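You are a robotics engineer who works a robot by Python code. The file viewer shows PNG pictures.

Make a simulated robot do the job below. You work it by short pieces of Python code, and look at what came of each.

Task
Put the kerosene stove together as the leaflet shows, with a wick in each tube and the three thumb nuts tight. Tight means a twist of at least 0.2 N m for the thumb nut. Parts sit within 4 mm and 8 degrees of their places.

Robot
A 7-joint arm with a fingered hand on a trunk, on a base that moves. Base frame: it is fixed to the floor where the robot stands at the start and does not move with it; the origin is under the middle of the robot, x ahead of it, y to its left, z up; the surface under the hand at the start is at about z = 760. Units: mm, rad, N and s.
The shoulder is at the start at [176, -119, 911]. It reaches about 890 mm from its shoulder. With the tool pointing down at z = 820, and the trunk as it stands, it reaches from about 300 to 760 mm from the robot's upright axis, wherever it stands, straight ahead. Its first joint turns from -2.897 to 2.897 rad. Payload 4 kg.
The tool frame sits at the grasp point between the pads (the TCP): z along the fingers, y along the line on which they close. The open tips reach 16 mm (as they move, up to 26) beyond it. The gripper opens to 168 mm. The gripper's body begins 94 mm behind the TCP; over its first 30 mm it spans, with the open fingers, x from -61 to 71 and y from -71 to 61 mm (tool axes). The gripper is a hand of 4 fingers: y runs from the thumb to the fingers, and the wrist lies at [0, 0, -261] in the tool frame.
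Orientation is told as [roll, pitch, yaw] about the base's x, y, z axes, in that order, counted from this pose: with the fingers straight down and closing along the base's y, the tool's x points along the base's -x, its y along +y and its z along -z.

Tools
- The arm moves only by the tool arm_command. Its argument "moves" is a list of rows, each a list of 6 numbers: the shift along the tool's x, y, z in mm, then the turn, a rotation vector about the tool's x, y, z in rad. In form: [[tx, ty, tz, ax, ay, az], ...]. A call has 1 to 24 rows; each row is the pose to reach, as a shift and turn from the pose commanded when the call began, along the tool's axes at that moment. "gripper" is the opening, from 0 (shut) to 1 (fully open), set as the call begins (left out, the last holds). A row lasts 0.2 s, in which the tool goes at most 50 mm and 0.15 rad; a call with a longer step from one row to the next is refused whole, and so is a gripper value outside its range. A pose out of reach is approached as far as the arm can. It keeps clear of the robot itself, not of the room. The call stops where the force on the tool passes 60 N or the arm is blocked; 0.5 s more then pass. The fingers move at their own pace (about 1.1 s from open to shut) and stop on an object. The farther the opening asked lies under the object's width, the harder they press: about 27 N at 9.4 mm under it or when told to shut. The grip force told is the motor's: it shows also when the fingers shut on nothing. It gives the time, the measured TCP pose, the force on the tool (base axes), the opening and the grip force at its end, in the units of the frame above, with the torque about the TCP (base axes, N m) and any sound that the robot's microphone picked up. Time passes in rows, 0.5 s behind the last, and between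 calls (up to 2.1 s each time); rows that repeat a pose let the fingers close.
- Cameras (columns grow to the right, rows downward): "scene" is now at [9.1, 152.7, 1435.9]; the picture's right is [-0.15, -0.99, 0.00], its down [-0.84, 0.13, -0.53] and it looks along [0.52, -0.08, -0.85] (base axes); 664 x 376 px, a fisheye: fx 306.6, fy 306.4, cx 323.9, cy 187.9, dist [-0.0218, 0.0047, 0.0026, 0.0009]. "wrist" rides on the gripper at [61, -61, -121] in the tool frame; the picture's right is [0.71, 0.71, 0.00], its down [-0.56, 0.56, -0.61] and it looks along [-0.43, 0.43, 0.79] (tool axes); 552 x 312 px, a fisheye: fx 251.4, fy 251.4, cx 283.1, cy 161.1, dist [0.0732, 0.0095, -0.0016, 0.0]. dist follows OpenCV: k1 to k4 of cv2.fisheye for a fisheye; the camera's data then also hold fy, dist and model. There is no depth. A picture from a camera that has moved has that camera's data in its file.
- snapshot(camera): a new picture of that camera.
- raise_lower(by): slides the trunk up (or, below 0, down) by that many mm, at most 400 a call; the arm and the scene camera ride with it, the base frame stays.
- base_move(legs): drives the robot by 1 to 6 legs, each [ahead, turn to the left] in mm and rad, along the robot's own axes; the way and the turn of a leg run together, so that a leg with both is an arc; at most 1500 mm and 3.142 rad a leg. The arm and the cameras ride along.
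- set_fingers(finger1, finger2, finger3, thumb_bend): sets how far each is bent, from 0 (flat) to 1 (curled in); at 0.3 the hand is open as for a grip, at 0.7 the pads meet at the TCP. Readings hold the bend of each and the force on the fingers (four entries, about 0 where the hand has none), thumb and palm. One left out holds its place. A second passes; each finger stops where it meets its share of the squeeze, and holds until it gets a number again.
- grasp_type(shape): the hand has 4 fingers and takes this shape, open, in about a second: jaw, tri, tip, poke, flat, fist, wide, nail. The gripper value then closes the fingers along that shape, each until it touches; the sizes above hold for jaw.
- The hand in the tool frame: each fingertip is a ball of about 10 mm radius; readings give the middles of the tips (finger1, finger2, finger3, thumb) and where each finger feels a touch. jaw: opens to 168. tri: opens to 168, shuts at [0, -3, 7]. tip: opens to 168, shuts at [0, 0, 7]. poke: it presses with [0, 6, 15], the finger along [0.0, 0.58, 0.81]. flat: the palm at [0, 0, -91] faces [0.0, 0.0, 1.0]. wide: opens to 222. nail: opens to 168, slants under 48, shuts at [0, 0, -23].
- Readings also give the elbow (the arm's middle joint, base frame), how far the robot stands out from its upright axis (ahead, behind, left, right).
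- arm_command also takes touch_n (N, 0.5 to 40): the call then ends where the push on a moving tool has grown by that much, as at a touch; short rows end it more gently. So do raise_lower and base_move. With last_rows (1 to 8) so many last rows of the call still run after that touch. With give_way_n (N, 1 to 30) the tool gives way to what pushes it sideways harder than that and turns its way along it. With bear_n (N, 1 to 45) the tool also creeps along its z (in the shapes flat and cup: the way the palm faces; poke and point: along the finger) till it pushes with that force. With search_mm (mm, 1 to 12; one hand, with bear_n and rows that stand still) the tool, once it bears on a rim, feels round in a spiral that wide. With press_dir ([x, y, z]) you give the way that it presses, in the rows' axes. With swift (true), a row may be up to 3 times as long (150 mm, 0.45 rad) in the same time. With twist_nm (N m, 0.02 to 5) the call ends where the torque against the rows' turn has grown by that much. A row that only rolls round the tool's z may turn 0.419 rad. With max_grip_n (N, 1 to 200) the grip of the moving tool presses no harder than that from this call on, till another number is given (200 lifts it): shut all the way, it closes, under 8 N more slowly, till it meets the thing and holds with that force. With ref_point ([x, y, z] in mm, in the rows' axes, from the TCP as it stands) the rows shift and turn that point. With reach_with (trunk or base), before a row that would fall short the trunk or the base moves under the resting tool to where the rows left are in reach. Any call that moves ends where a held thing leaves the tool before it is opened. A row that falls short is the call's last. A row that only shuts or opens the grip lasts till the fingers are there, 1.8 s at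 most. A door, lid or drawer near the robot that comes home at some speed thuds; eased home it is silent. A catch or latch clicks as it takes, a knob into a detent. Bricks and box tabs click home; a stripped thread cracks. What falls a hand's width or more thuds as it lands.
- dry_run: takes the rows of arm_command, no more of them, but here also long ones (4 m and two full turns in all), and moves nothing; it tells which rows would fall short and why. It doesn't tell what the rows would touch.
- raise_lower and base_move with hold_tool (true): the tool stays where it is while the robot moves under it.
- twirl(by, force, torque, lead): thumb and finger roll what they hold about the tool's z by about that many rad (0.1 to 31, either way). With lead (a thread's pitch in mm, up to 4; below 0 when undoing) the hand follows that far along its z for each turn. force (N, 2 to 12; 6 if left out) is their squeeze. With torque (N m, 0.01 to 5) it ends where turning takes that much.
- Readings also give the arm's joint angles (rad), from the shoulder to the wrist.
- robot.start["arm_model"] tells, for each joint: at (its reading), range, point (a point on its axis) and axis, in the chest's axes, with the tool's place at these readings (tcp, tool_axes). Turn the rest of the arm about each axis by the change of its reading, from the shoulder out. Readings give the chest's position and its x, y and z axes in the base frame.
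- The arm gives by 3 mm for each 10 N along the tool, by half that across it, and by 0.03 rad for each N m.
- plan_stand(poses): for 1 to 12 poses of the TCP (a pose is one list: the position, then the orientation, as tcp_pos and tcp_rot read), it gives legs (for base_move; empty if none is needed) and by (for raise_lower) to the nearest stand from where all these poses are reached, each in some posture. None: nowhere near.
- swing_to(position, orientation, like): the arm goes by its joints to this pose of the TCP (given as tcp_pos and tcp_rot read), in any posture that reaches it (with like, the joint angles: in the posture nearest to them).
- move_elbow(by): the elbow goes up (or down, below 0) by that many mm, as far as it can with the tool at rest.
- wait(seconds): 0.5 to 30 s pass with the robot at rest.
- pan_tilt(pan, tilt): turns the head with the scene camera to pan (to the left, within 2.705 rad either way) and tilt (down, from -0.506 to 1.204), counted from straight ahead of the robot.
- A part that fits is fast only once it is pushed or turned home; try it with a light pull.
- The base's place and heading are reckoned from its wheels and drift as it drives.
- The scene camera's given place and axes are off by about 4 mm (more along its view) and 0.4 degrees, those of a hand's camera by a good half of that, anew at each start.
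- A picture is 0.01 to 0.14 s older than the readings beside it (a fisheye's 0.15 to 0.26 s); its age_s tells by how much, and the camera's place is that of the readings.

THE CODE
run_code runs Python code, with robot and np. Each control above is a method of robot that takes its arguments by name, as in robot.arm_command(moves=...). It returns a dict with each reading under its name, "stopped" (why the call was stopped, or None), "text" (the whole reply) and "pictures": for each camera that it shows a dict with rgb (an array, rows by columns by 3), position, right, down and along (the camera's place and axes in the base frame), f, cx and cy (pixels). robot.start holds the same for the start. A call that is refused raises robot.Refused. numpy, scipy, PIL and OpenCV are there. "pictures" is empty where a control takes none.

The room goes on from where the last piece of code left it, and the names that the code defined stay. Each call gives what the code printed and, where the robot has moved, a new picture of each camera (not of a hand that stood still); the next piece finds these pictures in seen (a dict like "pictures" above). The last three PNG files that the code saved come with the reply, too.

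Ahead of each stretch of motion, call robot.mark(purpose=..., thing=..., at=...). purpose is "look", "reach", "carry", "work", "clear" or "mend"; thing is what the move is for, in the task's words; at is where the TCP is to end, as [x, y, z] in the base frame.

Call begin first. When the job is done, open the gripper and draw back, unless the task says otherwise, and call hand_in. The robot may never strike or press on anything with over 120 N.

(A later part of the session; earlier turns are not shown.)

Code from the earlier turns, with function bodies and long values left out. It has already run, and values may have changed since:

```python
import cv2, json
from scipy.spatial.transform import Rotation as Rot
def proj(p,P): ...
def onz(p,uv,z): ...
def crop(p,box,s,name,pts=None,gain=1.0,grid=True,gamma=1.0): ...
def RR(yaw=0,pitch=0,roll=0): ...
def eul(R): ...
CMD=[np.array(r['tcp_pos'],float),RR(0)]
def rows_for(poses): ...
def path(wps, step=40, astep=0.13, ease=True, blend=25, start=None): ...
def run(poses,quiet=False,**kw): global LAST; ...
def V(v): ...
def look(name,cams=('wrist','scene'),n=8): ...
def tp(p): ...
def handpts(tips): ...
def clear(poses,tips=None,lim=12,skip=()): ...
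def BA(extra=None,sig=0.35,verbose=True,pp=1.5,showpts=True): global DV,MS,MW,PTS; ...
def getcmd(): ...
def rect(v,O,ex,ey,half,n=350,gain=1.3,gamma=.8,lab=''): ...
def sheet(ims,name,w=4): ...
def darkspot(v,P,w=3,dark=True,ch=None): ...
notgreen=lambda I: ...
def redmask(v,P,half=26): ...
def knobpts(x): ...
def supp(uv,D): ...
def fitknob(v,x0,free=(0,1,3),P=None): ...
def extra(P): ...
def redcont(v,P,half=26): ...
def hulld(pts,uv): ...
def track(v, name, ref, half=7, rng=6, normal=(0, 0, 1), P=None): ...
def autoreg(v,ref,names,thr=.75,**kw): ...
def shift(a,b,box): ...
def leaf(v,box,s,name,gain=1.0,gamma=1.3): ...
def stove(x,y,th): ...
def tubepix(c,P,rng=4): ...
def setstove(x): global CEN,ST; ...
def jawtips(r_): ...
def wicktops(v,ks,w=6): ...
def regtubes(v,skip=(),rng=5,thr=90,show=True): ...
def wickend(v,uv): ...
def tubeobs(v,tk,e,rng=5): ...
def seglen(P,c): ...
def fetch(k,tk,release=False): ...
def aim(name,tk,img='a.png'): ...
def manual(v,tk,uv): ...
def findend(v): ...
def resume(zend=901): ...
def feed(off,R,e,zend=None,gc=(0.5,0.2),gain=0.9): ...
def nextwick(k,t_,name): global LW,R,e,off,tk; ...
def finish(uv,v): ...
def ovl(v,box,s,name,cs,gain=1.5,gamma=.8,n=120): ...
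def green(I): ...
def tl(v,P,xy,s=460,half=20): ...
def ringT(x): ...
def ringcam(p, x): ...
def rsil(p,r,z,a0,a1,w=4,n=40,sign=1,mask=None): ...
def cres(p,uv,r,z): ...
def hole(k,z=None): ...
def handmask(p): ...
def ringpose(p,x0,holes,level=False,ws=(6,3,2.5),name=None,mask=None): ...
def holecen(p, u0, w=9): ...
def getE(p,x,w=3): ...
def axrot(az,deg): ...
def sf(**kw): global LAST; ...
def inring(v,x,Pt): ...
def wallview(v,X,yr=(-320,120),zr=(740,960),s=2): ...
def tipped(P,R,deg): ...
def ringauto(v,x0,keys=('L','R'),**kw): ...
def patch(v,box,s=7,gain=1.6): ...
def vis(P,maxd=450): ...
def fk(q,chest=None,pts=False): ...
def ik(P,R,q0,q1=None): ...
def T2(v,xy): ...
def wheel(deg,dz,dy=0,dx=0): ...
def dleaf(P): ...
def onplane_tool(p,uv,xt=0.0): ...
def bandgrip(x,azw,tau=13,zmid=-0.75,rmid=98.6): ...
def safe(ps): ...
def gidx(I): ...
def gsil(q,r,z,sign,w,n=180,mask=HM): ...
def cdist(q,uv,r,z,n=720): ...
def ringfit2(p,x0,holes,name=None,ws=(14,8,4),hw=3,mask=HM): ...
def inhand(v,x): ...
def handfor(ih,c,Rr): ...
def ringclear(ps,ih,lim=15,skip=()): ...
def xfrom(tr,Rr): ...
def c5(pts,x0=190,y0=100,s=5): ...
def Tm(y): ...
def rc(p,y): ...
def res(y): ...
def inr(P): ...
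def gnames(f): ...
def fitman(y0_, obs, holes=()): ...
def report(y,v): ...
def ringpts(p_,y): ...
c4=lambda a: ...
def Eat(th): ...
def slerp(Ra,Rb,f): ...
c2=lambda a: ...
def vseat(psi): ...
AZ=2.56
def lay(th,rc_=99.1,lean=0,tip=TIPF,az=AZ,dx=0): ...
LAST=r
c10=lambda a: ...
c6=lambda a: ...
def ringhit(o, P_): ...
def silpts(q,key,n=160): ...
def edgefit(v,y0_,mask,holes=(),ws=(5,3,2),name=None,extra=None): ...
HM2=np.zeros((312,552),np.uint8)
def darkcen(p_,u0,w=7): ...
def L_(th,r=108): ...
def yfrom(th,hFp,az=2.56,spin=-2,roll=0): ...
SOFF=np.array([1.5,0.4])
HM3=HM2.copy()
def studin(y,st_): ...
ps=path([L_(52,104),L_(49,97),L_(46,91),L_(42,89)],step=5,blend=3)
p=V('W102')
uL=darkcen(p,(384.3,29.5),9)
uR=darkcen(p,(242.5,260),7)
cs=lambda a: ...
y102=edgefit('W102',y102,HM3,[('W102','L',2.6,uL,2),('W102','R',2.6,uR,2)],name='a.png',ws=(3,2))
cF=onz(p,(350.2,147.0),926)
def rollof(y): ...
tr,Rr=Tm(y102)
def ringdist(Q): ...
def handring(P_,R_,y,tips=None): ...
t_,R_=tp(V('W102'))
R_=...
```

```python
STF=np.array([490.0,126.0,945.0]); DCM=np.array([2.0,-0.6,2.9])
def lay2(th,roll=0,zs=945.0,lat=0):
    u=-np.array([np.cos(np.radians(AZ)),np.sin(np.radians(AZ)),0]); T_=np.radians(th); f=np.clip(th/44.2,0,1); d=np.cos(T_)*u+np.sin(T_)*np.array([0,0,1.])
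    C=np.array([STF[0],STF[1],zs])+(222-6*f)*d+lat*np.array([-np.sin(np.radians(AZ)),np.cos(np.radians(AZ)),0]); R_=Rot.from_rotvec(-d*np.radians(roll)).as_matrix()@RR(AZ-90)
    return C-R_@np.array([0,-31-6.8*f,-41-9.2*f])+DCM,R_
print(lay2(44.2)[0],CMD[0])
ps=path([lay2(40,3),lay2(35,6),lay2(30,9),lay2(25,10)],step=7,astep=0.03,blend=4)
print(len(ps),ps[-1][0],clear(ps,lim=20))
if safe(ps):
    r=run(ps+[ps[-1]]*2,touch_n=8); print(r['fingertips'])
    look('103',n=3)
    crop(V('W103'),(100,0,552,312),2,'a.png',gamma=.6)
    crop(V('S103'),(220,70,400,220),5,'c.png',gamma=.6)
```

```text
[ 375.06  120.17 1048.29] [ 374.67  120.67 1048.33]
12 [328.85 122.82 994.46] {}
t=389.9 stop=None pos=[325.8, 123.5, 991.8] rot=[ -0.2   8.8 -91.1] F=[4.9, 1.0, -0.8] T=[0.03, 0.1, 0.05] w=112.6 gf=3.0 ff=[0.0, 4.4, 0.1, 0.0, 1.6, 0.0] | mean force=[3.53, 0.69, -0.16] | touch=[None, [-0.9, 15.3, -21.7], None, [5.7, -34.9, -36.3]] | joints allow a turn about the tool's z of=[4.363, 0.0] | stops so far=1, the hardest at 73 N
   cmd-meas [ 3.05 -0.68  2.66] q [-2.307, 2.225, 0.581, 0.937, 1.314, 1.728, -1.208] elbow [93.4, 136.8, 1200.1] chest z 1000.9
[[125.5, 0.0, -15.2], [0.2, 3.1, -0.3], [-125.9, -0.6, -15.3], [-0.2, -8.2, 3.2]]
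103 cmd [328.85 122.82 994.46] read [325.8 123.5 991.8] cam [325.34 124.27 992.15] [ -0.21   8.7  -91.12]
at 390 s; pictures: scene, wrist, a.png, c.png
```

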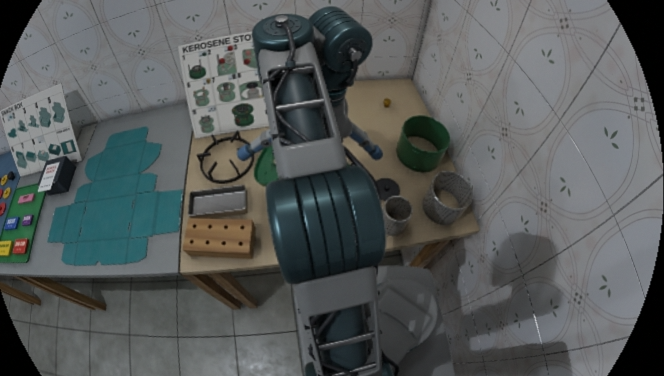

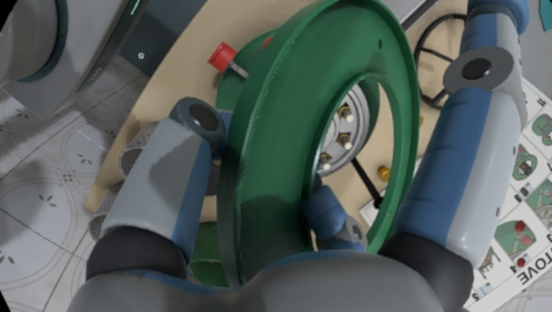

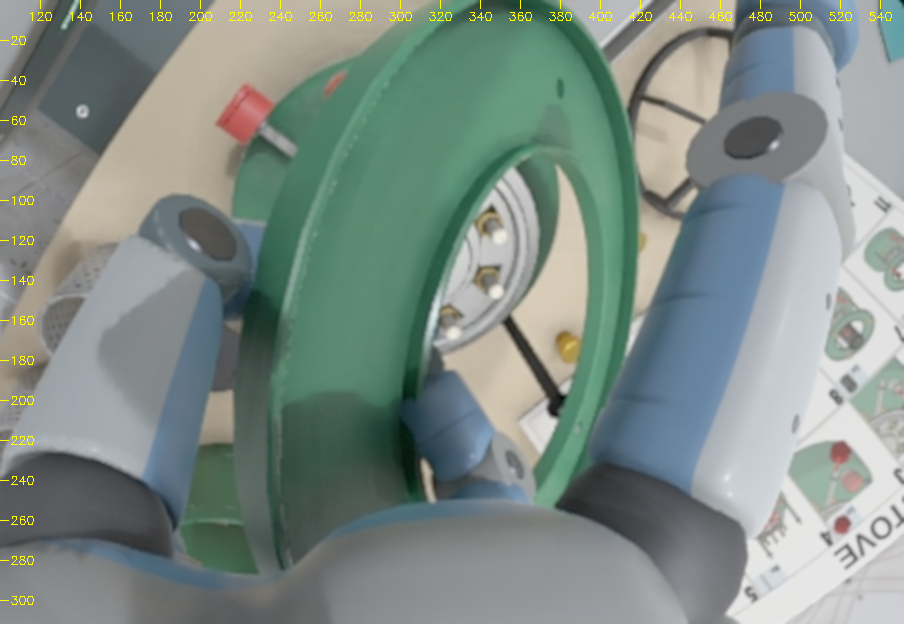

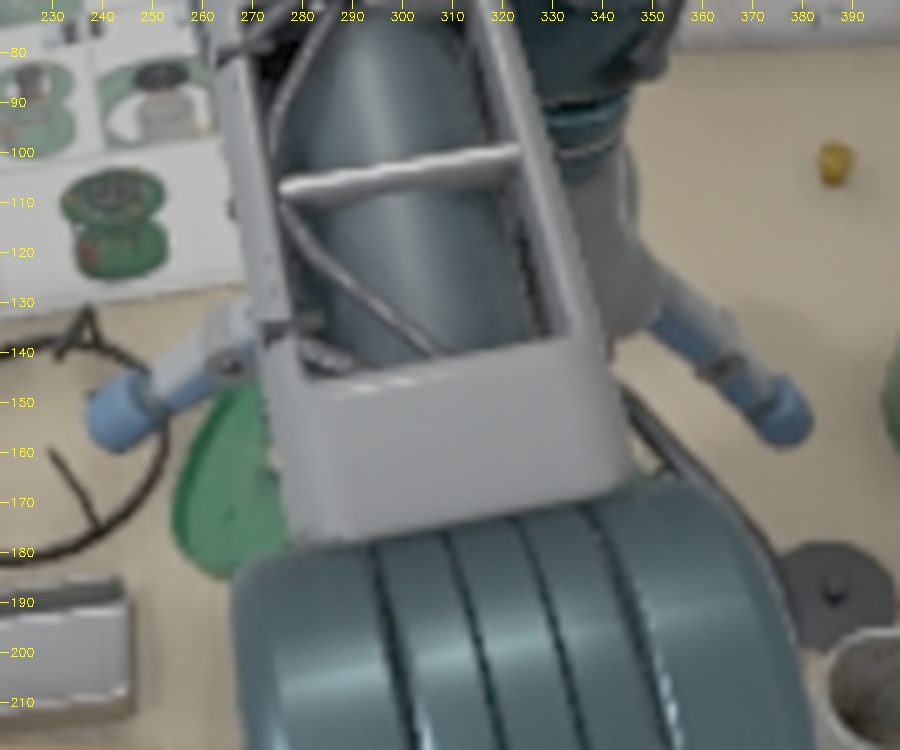

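```python
p=V('W103'); uL=darkcen(p,(379.7,44),8); print(uL)
crop(p,(365,190,410,235),20,'b.png',gamma=.6)
y103=fitman(yfrom(25,[490,126,944],roll=-20,spin=0),[('W103','ob',c2([(400,30),(330,105),(275,220),(245,320),(234,420),(245,520)]),1),('W103','ot',c2([(575,20),(620,100),(639,200),(633,320),(612,405),(440,10),(380,75),(320,200),(285,320),(272,450),(280,540)]),1),('W103','ib',c2([(565,180),(586,240),(588,300),(575,380),(548,450)]),.7),('W103','it',c2([(530,158),(480,200),(445,270),(426,340)]),1)],[('W103','L',2.6,uL,2),('W103','F',2.6,(389,213.5),2)])
report(y103,'W103')
HM4=HM2.copy(); cv2.fillPoly(HM4,[np.array([(296,200),(315,170),(335,185),(360,230),(310,250)],np.int32)],1)
y103=edgefit('W103',y103,HM4,[('W103','L',2.6,uL,2),('W103','F',2.6,(389,213.5),2)],name='a.png',ws=(3,2)); report(y103,'W103')
tr,Rr=Tm(y103); print({k:(tr+Rr@hole(k,-3)).round(1) for k in 'FLR'},'left up',rollof(y103))
t_,R_=tp(p); print('touch in ring',(t_+np.array([[-0.9,15.3,-21.7],[5.7,-34.9,-36.3]])@R_.T-tr)@Rr); print(handring(t_,R_,y103))
print('collar F',onz(p,(378.5,202.5),926))
```

```text
[379.74  43.65]
rms 1.62 max 3.44
centre [397.6 142.  972.5] tilt 42.2 normal az 60.8 lowest [442.1 219.9 887.3] at ring az 64
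[[111.9, 151.3, 77.8], [71.8, 198.3, -18.2], [131.3, 246.5, -97.6], [80.3, 194.1, -24.3]]
in tool: centre [15.9 72.  22. ] normal [ 0.7   0.31 -0.64] twist 44.2
{'ob': 8, 'ot': 37, 'ib': 56, 'it': 23} med 0.38 holes [ 5.4  0.3  4.2 -0.3]
centre [397.3 145.2 971.5] tilt 43.0 normal az 61.6 lowest [439.3 223.2 885. ] at ring az 67
[[109.1, 155.1, 77.9], [72.4, 202.5, -19.5], [132.6, 248.7, -100.7], [80.7, 198.0, -25.5]]
in tool: centre [19.  71.7 23.5] normal [ 0.71  0.31 -0.63] twist 45.2
{'F': array([490.1, 125.1, 942.9]), 'L': array([347.4, 219.4, 928.8]), 'R': array([ 351.6,   85.8, 1036.4])} left up -38.82932504204035
touch in ring [[ -60.1   -44.65   -2.97]
 [-112.58  -49.1    -4.59]]
{'f1prox': (50.0, 122, 72), 'f1dist': (59.1, 102, 79), 'body': (20.3, 167, 30), 'f2prox': (3.7, 66, 21), 'f2dist': (-4.2, 64, -4), 'f3prox': (15.3, 151, -7), 'f3dist': (35.7, 146, -46), 'f4prox': (8.1, 142, -12), 'f4dist': (0.9, 126, -16), 'cam': (81.4, 191, 86)}
collar F [488.85 123.31 926.  ]
at 390 s; pictures: b.png, a.png
```

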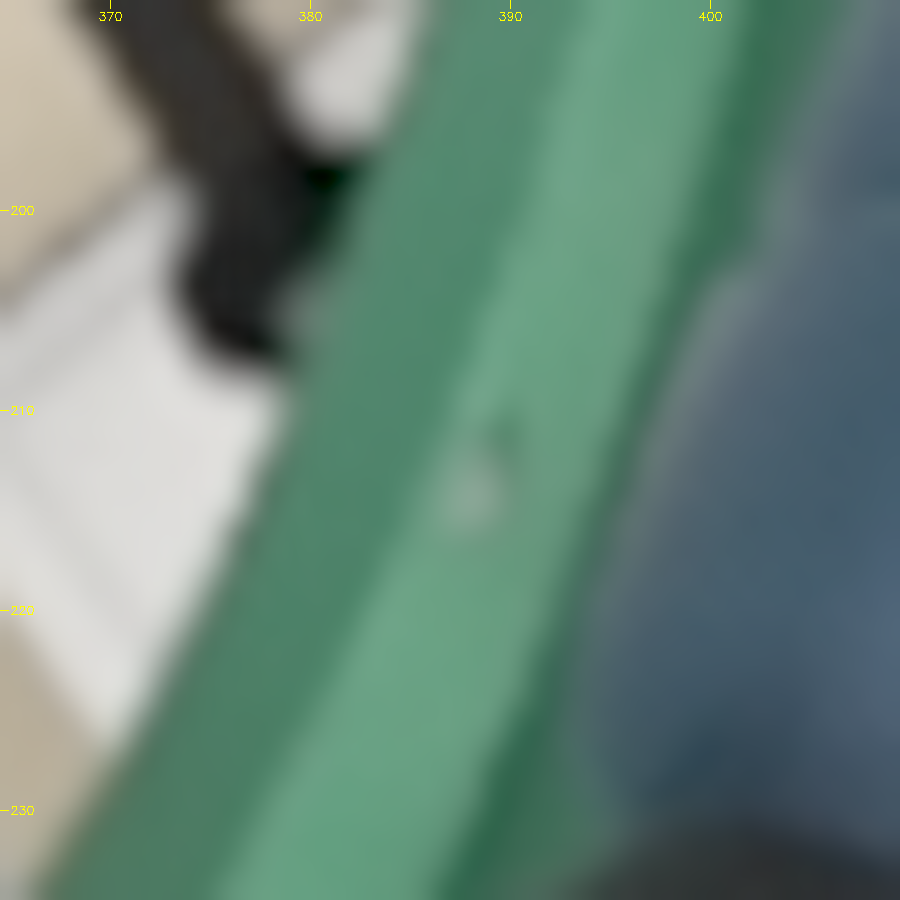

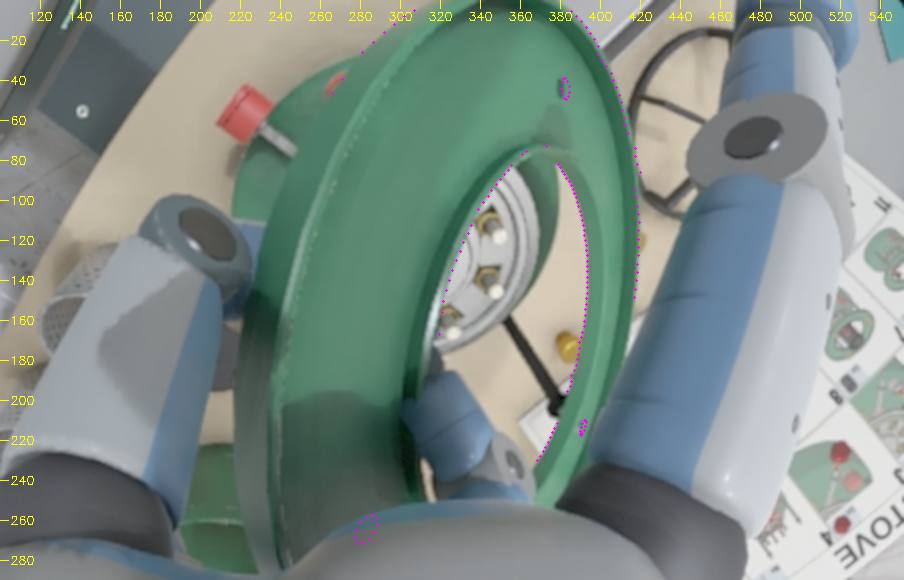

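```python
y103m=y103.copy()
tr,Rr=Tm(y103); t_,R_=tp(V('W103'))
SF=np.array([489.5,124.5,947.]); SL=np.array([338.27,202.01,947.])+[-1,1.5,0]; SR=np.array([345.94,30.71,947.])+[-1,1.5,0]
qL=studin(y103,SL); print('L tip in ring',qL,np.hypot(*qL[:2]),np.degrees(np.arctan2(qL[1],qL[0])))
hF=tr+Rr@hole('F',-3); axv=(tr+Rr@np.array([qL[0],qL[1],-3]))-hF; axv/=np.linalg.norm(axv)
def turned(ang):
    Q=Rot.from_rotvec(axv*np.radians(ang)).as_matrix(); return np.r_[hF+Q@(tr-hF),Rot.from_matrix(Q@Rr).as_rotvec()]
for ang in (-42,42): print(ang,np.degrees(np.arccos(Tm(turned(ang))[1][2,2])))
aH=np.radians(208); Hm=np.array([98*np.cos(aH),98*np.sin(aH),-3]); c0_=R_.T@(tr+Rr@Hm-t_); print('band middle in tool now',c0_)
sg=1 if Tm(turned(42))[1][2,2]>Tm(turned(-42))[1][2,2] else -1
yE=turned(sg*42.5); te,Re=Tm(yE); er_=Re@Hm; azH=np.degrees(np.arctan2(er_[1],er_[0]))%360; print('end centre',te,'hook az',azH,'R tip in ring',studin(yE,SR))
RE=RR(azH-180-90); cE=np.array([0,-2,-37.]); dcm=CMD[0]-t_; print(dcm)
wps=[]
for f in np.linspace(0,1,9)[1:]:
    y=turned(sg*42.5*f); tk_,Rk=Tm(y); Rh_=slerp(CMD[1],RE,min(1,f*1.15)); c=c0_*(1-f)+cE*f+np.array([0,-3,0])*min(1,f*4)*(1-f)
    Pk=tk_+Rk@Hm-Rh_@c; wps.append((Pk+dcm,Rh_)); b=handring(Pk,Rh_,y); print(round(f,2),Pk.round(1),{k:b[k][0] for k in ('f1prox','f1dist','f3prox','f3dist','f2dist','f4dist','f4prox')})
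ps=path(wps,step=7,astep=0.035,blend=4); print(len(ps),clear(ps,lim=20))
print(robot.dry_run(moves=rows_for(ps[:24]))['text'][:400])
```

```text
L tip in ring [-61.   62.2  -2.5] 87.11968778640107 134.44194187322842
-42 1.5593774198199652
42 84.94254135851213
band middle in tool now [  3.58  -9.77 -28.9 ]
end centre [391.6  135.1  948.18] hook az 202.19825086436376 R tip in ring [ -36.  -107.1   -1.9]
[ 3.51 -1.44  2.31]
0.12 [322.6 119.1 983.4] {'f1prox': 51.9, 'f1dist': 47.3, 'f3prox': 12.0, 'f3dist': 28.1, 'f2dist': -2.6, 'f4dist': 0.9, 'f4prox': 7.5}
0.25 [319.7 114.4 974.1] {'f1prox': 47.8, 'f1dist': 33.6, 'f3prox': 8.3, 'f3dist': 20.1, 'f2dist': -1.2, 'f4dist': 1.2, 'f4prox': 7.4}
0.38 [315.9 110.2 964.3] {'f1prox': 39.1, 'f1dist': 20.5, 'f3prox': 5.2, 'f3dist': 13.4, 'f2dist': -0.6, 'f4dist': 2.1, 'f4prox': 8.5}
0.5 [312.4 106.6 954. ] {'f1prox': 29.8, 'f1dist': 11.4, 'f3prox': 2.4, 'f3dist': 8.0, 'f2dist': 0.2, 'f4dist': 2.8, 'f4prox': 9.6}
0.62 [309.4 103.6 943.4] {'f1prox': 20.3, 'f1dist': 5.5, 'f3prox': 0.2, 'f3dist': 4.4, 'f2dist': 0.8, 'f4dist': 3.5, 'f4prox': 10.8}
0.75 [306.7 101.1 932.5] {'f1prox': 11.2, 'f1dist': 2.2, 'f3prox': -1.3, 'f3dist': 0.3, 'f2dist': 1.9, 'f4dist': 4.1, 'f4prox': 11.8}
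0.88 [304.5  99.3 921.3] {'f1prox': 3.4, 'f1dist': 0.5, 'f3prox': -2.4, 'f3dist': -2.4, 'f2dist': 2.7, 'f4dist': 4.6, 'f4prox': 12.2}
1.0 [302.7  98.8 910.1] {'f1prox': -1.7, 'f1dist': -2.2, 'f3prox': -0.1, 'f3dist': -1.2, 'f2dist': 4.0, 'f4dist': 4.8, 'f4prox': 12.7}
16 {'postR': (12.4, 'f3dist', [306.0, 97.0, 912.0])}
would fall short: row 3, 4, 5, 6, 7, 8, 9, 10, 11, 12, 13, 14, 15, 16 (row 3: the arm would meet the robot's body; short by 4.0 mm and 0.017 rad; another posture of the arm reaches the last pose; with reach_with the robot looks for a place from which the rows are in reach)
fingertips at the last pose, as now bent (base frame): [[256.0, 214.0, 925.0], [307.0, 99.0, 910.0], [352.0, -19.0, 926.0], [2
at 390 s; pictures: scene, wrist
```

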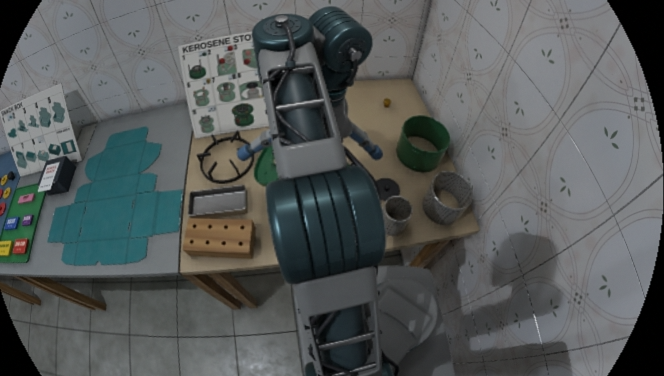

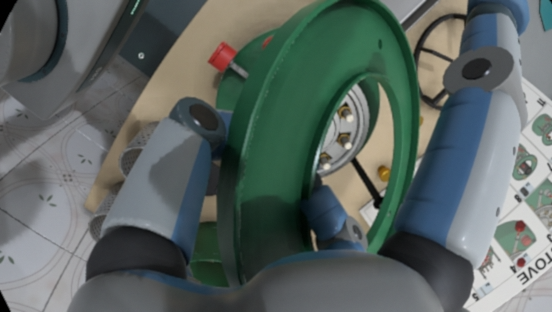

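```python
def dr(ps_): 
    t=robot.dry_run(moves=rows_for(ps_[:24]))['text'].split('\nfingertips')[0]; return t[:230]
c1=CMD[0].copy(); Rq=CMD[1]
print('down',dr(path([(c1+[0,0,-80],Rq)],step=10)))
print('back',dr(path([(c1+[-23,0,0],Rq)],step=5)))
print('right',dr(path([(c1+[0,-25,0],Rq)],step=5)))
print('unroll',dr(path([(c1,RR(-91))],astep=.03)))
print('yaw',dr(path([(c1,Rot.from_euler('z',23,degrees=True).as_matrix()@Rq)],astep=.05)))
for lean in (5,10,15):
    w2=[(P_-0,axrot(22,lean*min(1,(i+1)/4))@R_) for i,(P_,R_) in enumerate(wps)]
    print('lean away',lean,dr(path(w2,step=7,astep=0.035,blend=4)))
print(robot.plan_stand(poses=[list(map(float,np.r_[wps[-1][0],eul(wps[-1][1])]))])['text'])
```

```text
down would fall short: row 2, 3, 4, 5, 6, 7, 8, 9, 10 (row 2: the arm would meet the robot's body; short by 8.0 mm and 0.0 rad; another posture of the arm reaches the last pose; with reach_with the robot looks for a place from which th
back would fall short: row 5, 6, 7 (row 5: the arm would meet the robot's body; short by 4.0 mm and 0.0 rad; another posture of the arm reaches the last pose; with reach_with the robot looks for a place from which the rows are in reach
right every row is in reach
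unroll every row is in reach
yaw every row is in reach
lean away 5 would fall short: row 10, 11, 12, 13, 14, 15, 16, 17 (row 10: the arm would meet the robot's body; short by 5.0 mm and 0.035 rad; another posture of the arm reaches the last pose; with reach_with the robot looks for a place from w
lean away 10 would fall short: row 15, 16, 17, 18 (row 15: the arm would meet the robot's body; short by 9.0 mm and 0.052 rad; another posture of the arm reaches the last pose; with reach_with the robot looks for a place from which the rows ar
lean away 15 every row is in reach
legs: []
by: 0.0
at 390 s; pictures: scene, wrist
```

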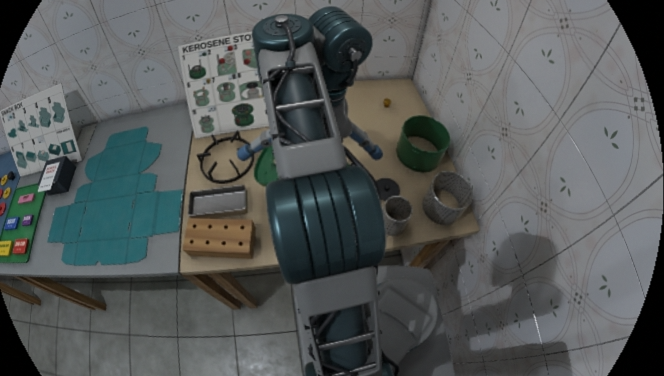

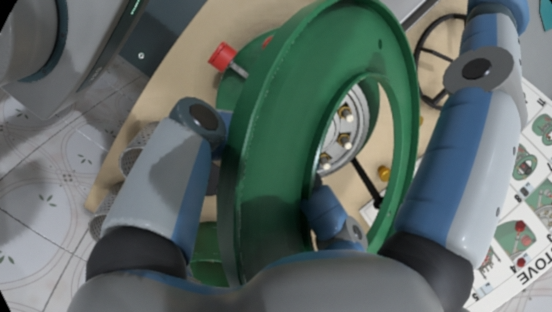

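```python
RE2=axrot(22,13)@RE; cE=np.array([0,3,-35.]); wps=[]
for f in np.linspace(0,.62,7)[1:]:
    y=turned(sg*42.5*f); tk_,Rk=Tm(y); Rh_=slerp(CMD[1],RE2,min(1,f*1.45)); c=c0_*(1-f)+cE*f+np.array([0,-3,0])*min(1,f*5)*(1-f)
    Pk=tk_+Rk@Hm-Rh_@c; wps.append((Pk+dcm*[.8,.8,1],Rh_)); b=handring(Pk,Rh_,y); print(round(f,2),Pk.round(1),{k:b[k][0] for k in ('f1prox','f1dist','f3prox','f3dist','f2dist','f4dist','f4prox')})
ps=path(wps,step=6,astep=0.04,blend=4); print(len(ps),clear(ps,lim=20),dr(ps))
```

```text
0.1 [321.8 119.7 984.9] {'f1prox': 52.4, 'f1dist': 47.8, 'f3prox': 11.4, 'f3dist': 28.1, 'f2dist': -2.7, 'f4dist': 0.4, 'f4prox': 7.8}
0.21 [318.1 115.4 977.3] {'f1prox': 49.0, 'f1dist': 35.0, 'f3prox': 7.1, 'f3dist': 20.1, 'f2dist': -1.4, 'f4dist': 0.1, 'f4prox': 8.0}
0.31 [313.3 111.1 969.4] {'f1prox': 41.4, 'f1dist': 23.4, 'f3prox': 3.5, 'f3dist': 13.2, 'f2dist': -0.8, 'f4dist': 0.6, 'f4prox': 9.4}
0.41 [308.7 107.1 961.4] {'f1prox': 33.2, 'f1dist': 15.7, 'f3prox': 0.2, 'f3dist': 7.1, 'f2dist': -0.3, 'f4dist': 1.1, 'f4prox': 10.8}
0.52 [304.4 103.3 953.3] {'f1prox': 25.0, 'f1dist': 10.6, 'f3prox': -2.2, 'f3dist': 2.8, 'f2dist': 0.5, 'f4dist': 1.1, 'f4prox': 12.0}
0.62 [300.4  99.7 945.1] {'f1prox': 17.4, 'f1dist': 7.5, 'f3prox': -4.4, 'f3dist': -1.4, 'f2dist': 1.2, 'f4dist': 1.3, 'f4prox': 12.4}
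13 {} every row is in reach
at 390 s; pictures: scene, wrist
```

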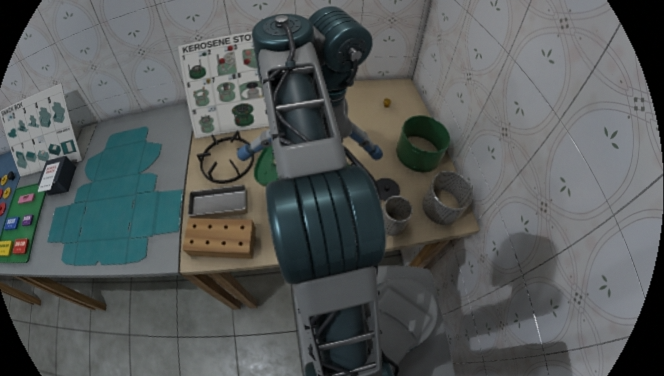

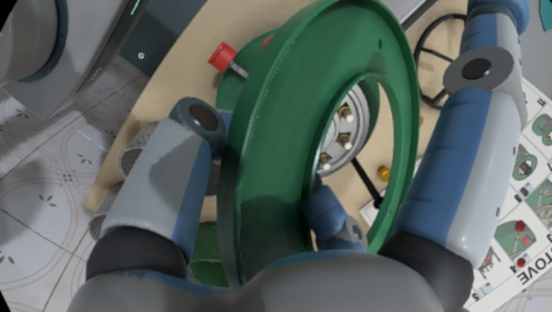

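```python
RE2=axrot(52,14)@RE; cE=np.array([1,-1,-36.]); wps=[]
for f in np.linspace(0,.62,7)[1:]:
    y=turned(sg*42.5*f); tk_,Rk=Tm(y); Rh_=slerp(CMD[1],RE2,min(1,f/.62)); c=c0_*(1-f)+cE*f+np.array([0,-3,0])*min(1,f*5)*(1-f)
    Pk=tk_+Rk@Hm-Rh_@c; wps.append((Pk+dcm*[.8,.8,1],Rh_)); b=handring(Pk,Rh_,y); print(round(f,2),Pk.round(1),{k:b[k][0] for k in ('f1prox','f1dist','f3prox','f3dist','f2dist','f4dist','f4prox')})
ps=path(wps,step=6,astep=0.04,blend=4); print(len(ps),clear(ps,lim=20),dr(ps))
if safe(ps):
    r=run(ps+[ps[-1]]*2,touch_n=8); print(r['fingertips'])
    look('104',n=3)
    crop(V('W104'),(100,0,552,312),2,'a.png',gamma=.6)
```

```text
0.1 [322.3 119.  984.8] {'f1prox': 52.6, 'f1dist': 45.3, 'f3prox': 11.3, 'f3dist': 26.7, 'f2dist': -2.4, 'f4dist': 0.5, 'f4prox': 7.5}
0.21 [319.2 114.  977. ] {'f1prox': 46.3, 'f1dist': 29.6, 'f3prox': 6.7, 'f3dist': 17.4, 'f2dist': -0.8, 'f4dist': 0.1, 'f4prox': 7.2}
0.31 [315.  109.1 969.1] {'f1prox': 36.5, 'f1dist': 15.8, 'f3prox': 3.2, 'f3dist': 10.0, 'f2dist': 0.1, 'f4dist': 0.3, 'f4prox': 8.2}
0.41 [311.  104.3 961. ] {'f1prox': 25.9, 'f1dist': 7.4, 'f3prox': 0.5, 'f3dist': 5.1, 'f2dist': 1.0, 'f4dist': 0.3, 'f4prox': 9.2}
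0.52 [307.5  99.9 952.8] {'f1prox': 15.2, 'f1dist': 2.3, 'f3prox': -1.4, 'f3dist': 0.2, 'f2dist': 2.2, 'f4dist': 0.4, 'f4prox': 9.8}
0.62 [304.3  95.6 944.5] {'f1prox': 5.1, 'f1dist': -0.6, 'f3prox': -1.8, 'f3dist': -2.6, 'f2dist': 3.5, 'f4dist': -0.1, 'f4prox': 9.8}
16 {} every row is in reach
t=392.6 stop=stopped in row 11: the held thing left the tool; the commanded pose is now the measured one pos=[312.9, 105.4, 962.0] rot=[ -6.7  -1.3 -76.6] F=[1.7, 0.1, -2.5] T=[-0.02, 0.12, 0.0] w=112.6 gf=1.5 ff=[0.0, 2.6, 0.1, 0.0, 0.1, 0.1] | touch=[None, [-0.6, 19.9, -25.7], None, None] | joints allow a turn about the tool's z of=[4.538, -2.269] | stops so far=1, the hardest at 73 N | stopped in row 11=the held thing left the tool; the commanded pose is now the measured one
   cmd-meas [0. 0. 0.] q [-2.185, 2.066, 0.473, 1.234, 1.075, 1.527, -1.185] elbow [84.8, 154.6, 1217.4] chest z 1000.9
[[125.5, 0.0, -15.2], [0.5, 2.0, -0.7], [-125.9, -0.6, -15.3], [-0.2, -8.2, 3.2]]
104 cmd [312.9 105.4 962. ] read [312.9 105.4 962. ] cam [311.42 104.74 962.87] [ -6.88  -1.56 -76.63]
at 393 s; pictures: scene, wrist, a.png
```

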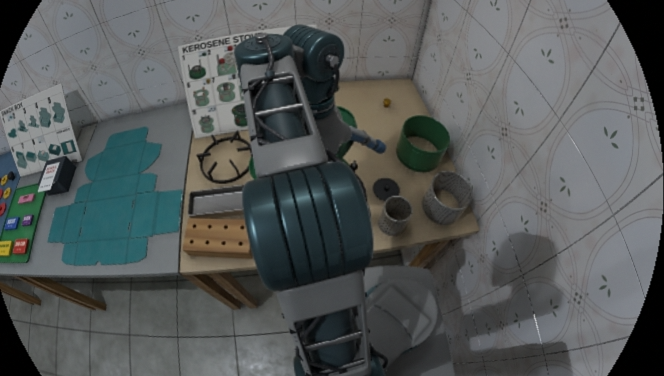

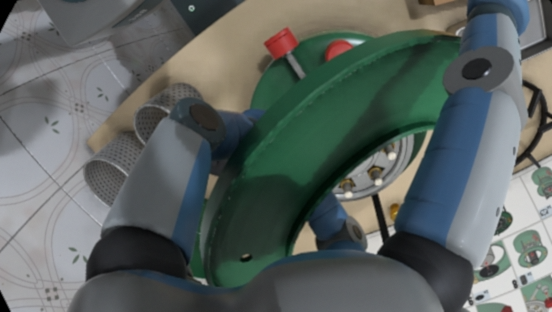

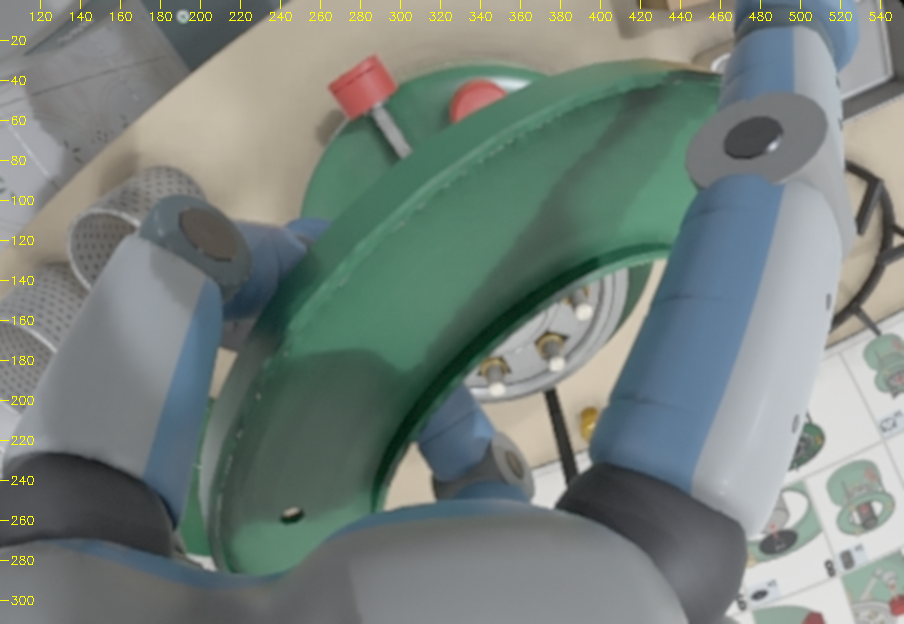

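```python
p=V('W104'); uR=darkcen(p,(245.7,257),9); print(uR)
y0_=turned(sg*42.5*.42)
y104=fitman(y0_,[('W104','ob',c2([(330,232),(400,160),(500,103),(600,68),(650,60),(215,400),(260,315)]),1),('W104','ot',c2([(212,520),(225,450),(285,345),(350,255),(450,165),(550,108),(620,82),(700,72)]),1),('W104','it',c2([(385,500),(400,455),(440,400),(500,345),(570,292),(650,260)]),1)],[('W104','R',2.6,uR,2)])
report(y104,'W104')
HM5=HM2.copy(); cv2.fillPoly(HM5,[np.array([(300,215),(330,185),(345,200),(360,230),(310,250)],np.int32)],1)
y104=edgefit('W104',y104,HM5,[('W104','R',2.6,uR,2)],name='a.png',ws=(3,2)); report(y104,'W104')
tr,Rr=Tm(y104); print({k:(tr+Rr@hole(k,-3)).round(1) for k in 'FLR'},'left up',rollof(y104))
t_,R_=tp(p); print('touch in ring',(t_+np.array([[-0.6,19.9,-25.7]])@R_.T-tr)@Rr); print(handring(t_,R_,y104))
print('studs in ring',[studin(y104,q_) for q_ in (SF,SL,SR)])
print({k:np.round(PTS[k],1) for k in PTS if k[0]=='w'})
print('wicks seen',[onz(p,u,882.5).round(1) for u in c2([(585,312),(557,364),(497,390)])])
```

```text
[245.67 258.17]
rms 1.38 max 2.86
centre [393.9 136.6 958.2] tilt 29.0 normal az 52.1 lowest [460.2 220.3 895.5] at ring az 58
[[142.7, 150.1, 16.4], [80.6, 204.8, -31.3], [154.8, 258.5, -53.9], [89.3, 203.8, -37.9]]
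in tool: centre [12.  87.5 -6.2] normal [ 0.28  0.27 -0.92] twist 16.2
{'ob': 15, 'ib': 1, 'it': 25} med 0.14 holes [0.1 0. ]
centre [392.4 136.5 958.1] tilt 30.2 normal az 49.3 lowest [460.7 216.7 893.2] at ring az 57
[[141.9, 150.6, 13.4], [78.2, 206.1, -33.2], [153.8, 260.4, -54.9], [86.7, 205.1, -40.0]]
in tool: centre [12.3 86.  -5.9] normal [ 0.27  0.3  -0.91] twist 15.8
{'F': array([484.8, 116.8, 928.1]), 'L': array([349.4, 222.3, 933. ]), 'R': array([ 339.9,   66.9, 1005.3])} left up -24.890964893225988
touch in ring [[-58.17 -38.95  -5.22]]
{'f1prox': (21.2, 118, 43), 'f1dist': (5.5, 136, 22), 'body': (30.0, 135, 66), 'f2prox': (15.8, 46, 18), 'f2dist': (0.6, 61, -9), 'f3prox': (1.4, 137, 12), 'f3dist': (6.1, 142, -4), 'f4prox': (10.0, 145, -9), 'f4dist': (6.8, 135, -19), 'cam': (73.1, 184, 81)}
studs in ring [array([96.9, -0.8, 17.8]), array([-61.4,  62.3,  -2.1]), array([-22.2, -92.4, -64.9])]
{'w3': array([351.1,  99.6, 882.5]), 'w4': array([349.1, 133.6, 882.5]), 'w5': array([373. , 159.3, 882.5]), 'w2': array([376. ,  76. , 882.5]), 'w6': array([407.4, 160.2, 882.5])}
wicks seen [array([407.5, 163.6, 882.5]), array([431.9, 140.3, 882.5]), array([433.7, 105.2, 882.5])]
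at 393 s; pictures: a.png
```

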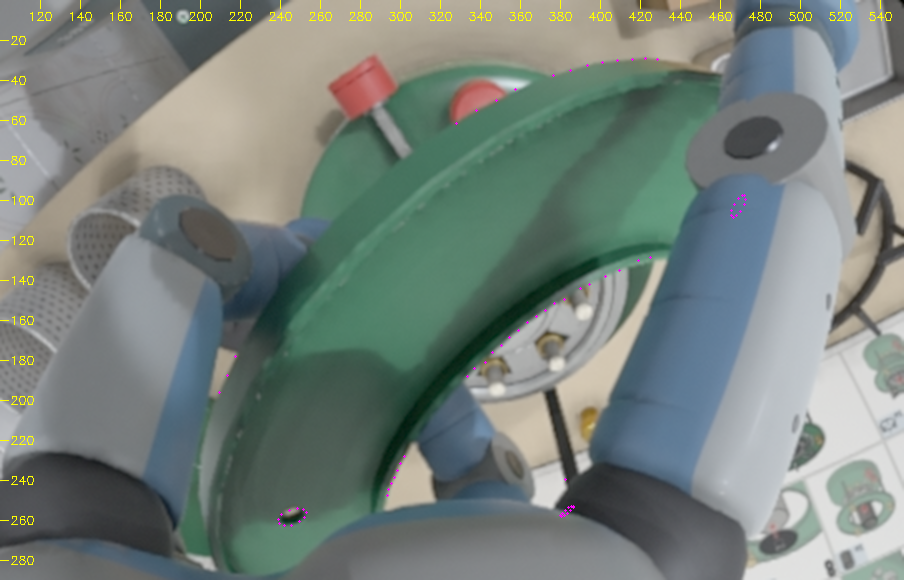

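```python
S4=V('S104')
crop(S4,(235,90,395,200),7,'b.png',gamma=.6)
crop(S4,(235,90,395,200),7,'c.png',gamma=.6,pts=ringpts(S4,y104)+SOFF)
crop(V('W104'),(100,0,552,312),2,'a.png',gamma=.6,pts=ringpts(V('W104'),y104))
```

```text
at 393 s; pictures: b.png, c.png, a.png
```

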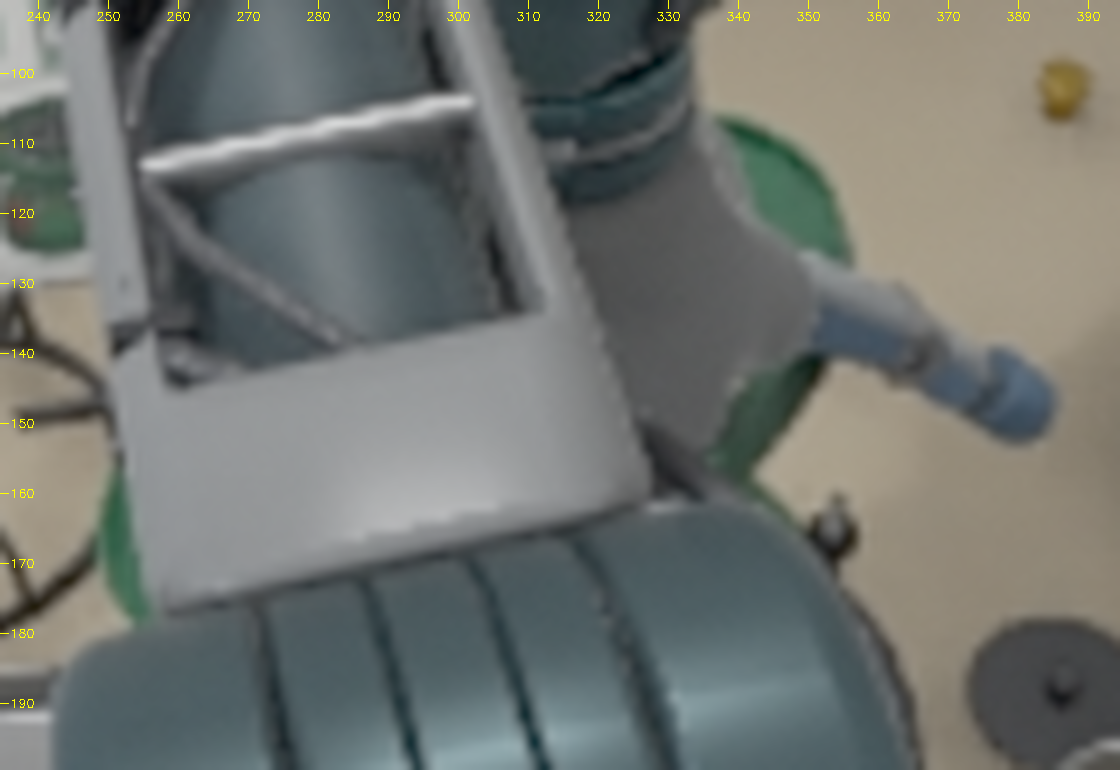

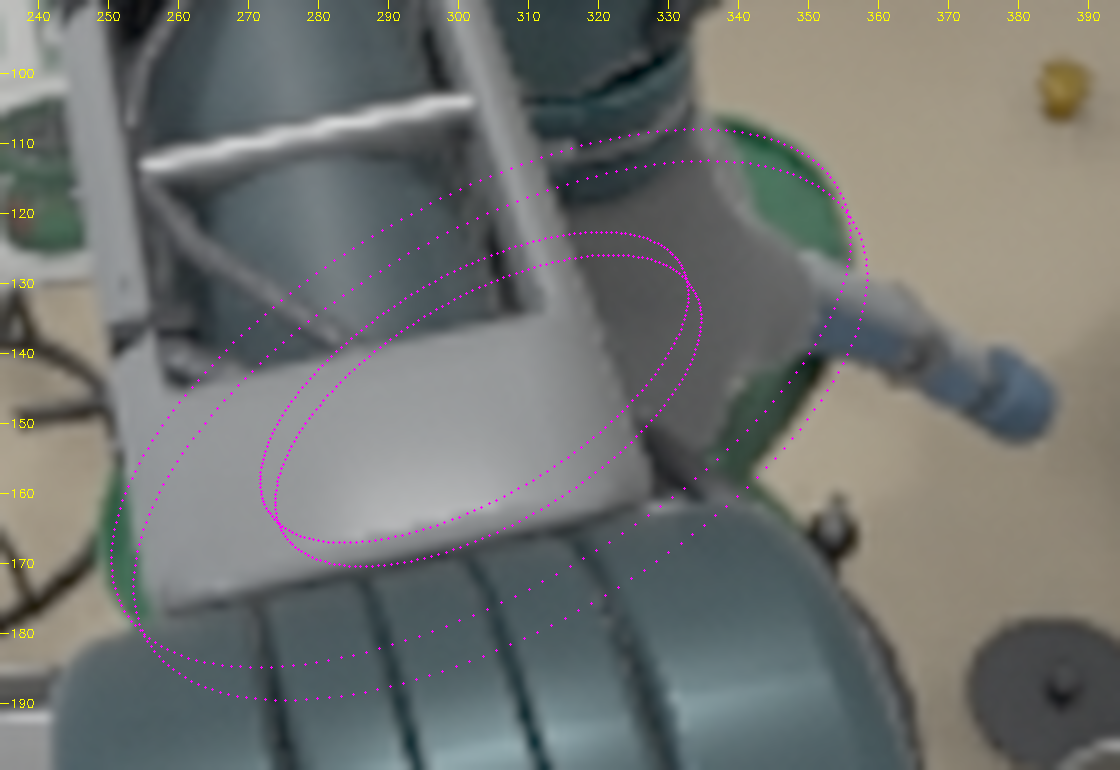

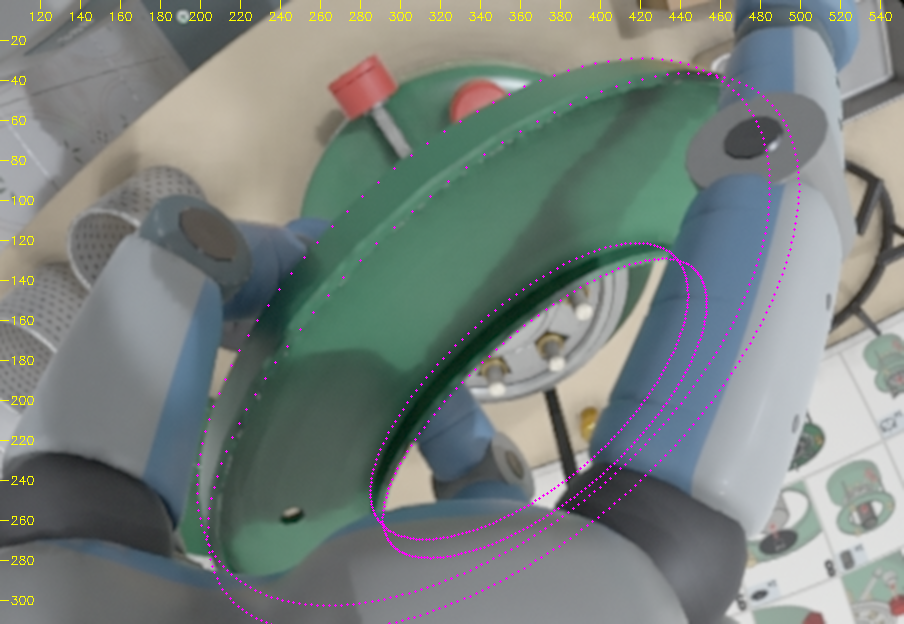

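```python
cs=lambda a:c5(a,235,90,7)-SOFF
obs=[('W104','ob',c2([(330,232),(400,160),(500,103),(600,68),(650,60),(215,400),(260,315)]),.7),('W104','ot',c2([(212,520),(225,450),(285,345),(350,255),(450,165),(550,108),(620,82),(700,72)]),.7),('W104','it',c2([(385,500),(400,455),(440,400),(500,345),(570,292),(650,260)]),1),
 ('S104','ot',cs([(722,117),(770,128),(815,165),(120,470),(100,530),(110,585)]),1.5),('S104','ob',cs([(852,255),(820,385),(785,435),(755,472)]),1.5)]
y104=fitman(y104,obs,[('W104','R',2.6,uR,2)]); report(y104,'W104')
tr,Rr=Tm(y104); print({k:(tr+Rr@hole(k,-3)).round(1) for k in 'FLR'},'left up',rollof(y104))
print('studs in ring',[studin(y104,q_) for q_ in (SF,SL,SR)]); print('touch in ring',(t_+np.array([[-0.6,19.9,-25.7]])@R_.T-tr)@Rr)
print('R stud in scene',proj(S4,SR)+SOFF,proj(S4,SR-[0,0,19])+SOFF, c5([(833,522),(833,535)],235,90,7))
```

```text
rms 1.3 max 2.51
centre [394.1 137.7 959.3] tilt 28.3 normal az 52.5 lowest [460.5 222.3 898. ] at ring az 58
[[142.1, 149.9, 15.5], [81.0, 205.1, -31.8], [155.9, 258.2, -53.6], [89.7, 204.1, -38.2]]
in tool: centre [13.  87.8 -7.3] normal [ 0.27  0.26 -0.93] twist 15.9
{'F': array([488.1, 121.2, 932.1]), 'L': array([349.6, 222.6, 934.2]), 'R': array([ 342.2,   65.8, 1003.6])} left up -23.815996550449785
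studs in ring [array([96.3, -2.9, 11.8]), array([-61.5,  62.7,  -2.5]), array([-27.7, -93.5, -64.6])]
touch in ring [[-60.23 -38.64  -4.28]]
R stud in scene [355.28 161.21] [354.44 166.52] [[353.57 164.14]
 [353.57 166.  ]]
at 393 s; pictures: none, as the robot has not moved
```

```python
def ringat(zF,zL,zR,dyaw):
    # underside plane through the three stud axes at these heights, hole F on stud F, turned by dyaw from home
    A_=np.array([[*SF[:2],zF],[*SL[:2],zL],[*SR[:2],zR]]); n_=np.cross(A_[1]-A_[0],A_[2]-A_[0]); n_/=np.linalg.norm(n_)*np.sign(n_[2])
    vL=A_[1]-A_[0]; vL/=np.linalg.norm(vL); x_=Rot.from_rotvec(n_*np.radians(-150+dyaw)).apply(vL); Rr_=np.c_[x_,np.cross(n_,x_),n_]
    return np.r_[A_[0]-Rr_@hole('F',-3),Rot.from_matrix(Rr_).as_rotvec()]
qL=studin(y104,SL); dy0=-(np.degrees(np.arctan2(qL[1],qL[0]-99.1))-150); print('yaw error',dy0)
tr,Rr=Tm(y104); zR0=tr[2]-((SR[:2]-tr[:2])@Rr[:2,2]+3)/Rr[2,2]; print('plane height over R',zR0)
y_=ringat(932,947,zR0,dy0); print(y_[:3],y104[:3])
aC=np.radians(212.7); Hc=np.array([72*np.cos(aC),72*np.sin(aC),-3]); cC=np.array([-0.6,19.9,-25.7]); t_,R_=tp(V('W104'))
def handat(y,Rh_): tk_,Rk=Tm(y); return tk_+Rk@Hc-Rh_@cC
off0=t_-handat(y_,R_); print('model offset',off0,'cmd-tp',CMD[0]-t_)
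dcm=np.array([2.5,-0.5,1.5])
RF=axrot(35,13)@RR(-58)
stages=[(931,947,1000,dy0,.25),(930,947,980,dy0+.5,.5),(929,947,966,dy0+2,.7),(929,947,962,dy0+5,.85),(929,947,961,0,1),(929,947,961,1.5,1)]
wps=[]
for zF,zL,zR,dy,f in stages:
    y=ringat(zF,zL,zR,dy); Rh_=slerp(CMD[1],RF,f); Pk=handat(y,Rh_)+off0; wps.append((Pk+dcm,Rh_)); b=handring(Pk-off0,Rh_,y); print(Pk.round(1),{k:b[k][0] for k in ('f1prox','f1dist','f3prox','f3dist','f2dist','f4dist','f4prox')})
y=ringat(928,928,928,0); Pk=handat(y,RF)+off0; print('end',Pk,handring(Pk-off0,RF,y),clear([(Pk,RF)],lim=25))
ps=path(wps,step=5,astep=0.04,blend=3); print(len(ps),clear(ps,lim=20),dr(ps)); print(dr(wps+[(Pk+dcm,RF)]))
```

```text
yaw error -8.673781580857451
plane height over R 1016.9532839090905
[395.27 138.93 959.25] [394.14 137.66 959.28]
model offset [-1.66 -0.2  -1.03] cmd-tp [ 1.48  0.66 -0.87]
[309.4  99.8 955.4] {'f1prox': 19.2, 'f1dist': 4.7, 'f3prox': 2.6, 'f3dist': 4.2, 'f2dist': -2.2, 'f4dist': 1.1, 'f4prox': 11.2}
[307.4  93.6 945.7] {'f1prox': 12.8, 'f1dist': 2.3, 'f3prox': 3.4, 'f3dist': 2.5, 'f2dist': -2.2, 'f4dist': -2.8, 'f4prox': 10.8}
[306.9  86.5 938.4] {'f1prox': 8.5, 'f1dist': 0.6, 'f3prox': 8.2, 'f3dist': 3.6, 'f2dist': -2.2, 'f4dist': -5.5, 'f4prox': 10.3}
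[308.4  76.6 936.8] {'f1prox': 7.3, 'f1dist': -0.6, 'f3prox': 10.4, 'f3dist': 4.6, 'f2dist': -2.2, 'f4dist': -7.1, 'f4prox': 10.0}
[311.3  65.3 937. ] {'f1prox': 6.9, 'f1dist': -1.7, 'f3prox': 11.5, 'f3dist': 5.6, 'f2dist': -2.2, 'f4dist': -7.9, 'f4prox': 9.9}
[312.6  61.2 937.1] {'f1prox': 6.9, 'f1dist': -2.8, 'f3prox': 11.8, 'f3dist': 6.6, 'f2dist': -2.2, 'f4dist': -7.9, 'f4prox': 9.8}
end [308.54  65.22 906.39] {'f1prox': (10.8, 119, 33), 'f1dist': (-0.8, 133, 17), 'body': (56.8, 67, 108), 'f2prox': (22.4, 37, 4), 'f2dist': (-2.2, 66, -11), 'f3prox': (12.9, 123, 35), 'f3dist': (4.7, 138, 20), 'f4prox': (12.8, 141, 28), 'f4dist': (-12.0, 124, 0), 'cam': (87.4, 146, 115)} {'postR': (23.2, 'f3prox', [309.0, 65.0, 906.0])}
14 {} every row is in reach
every row is in reach
at 393 s; pictures: scene, wrist
```

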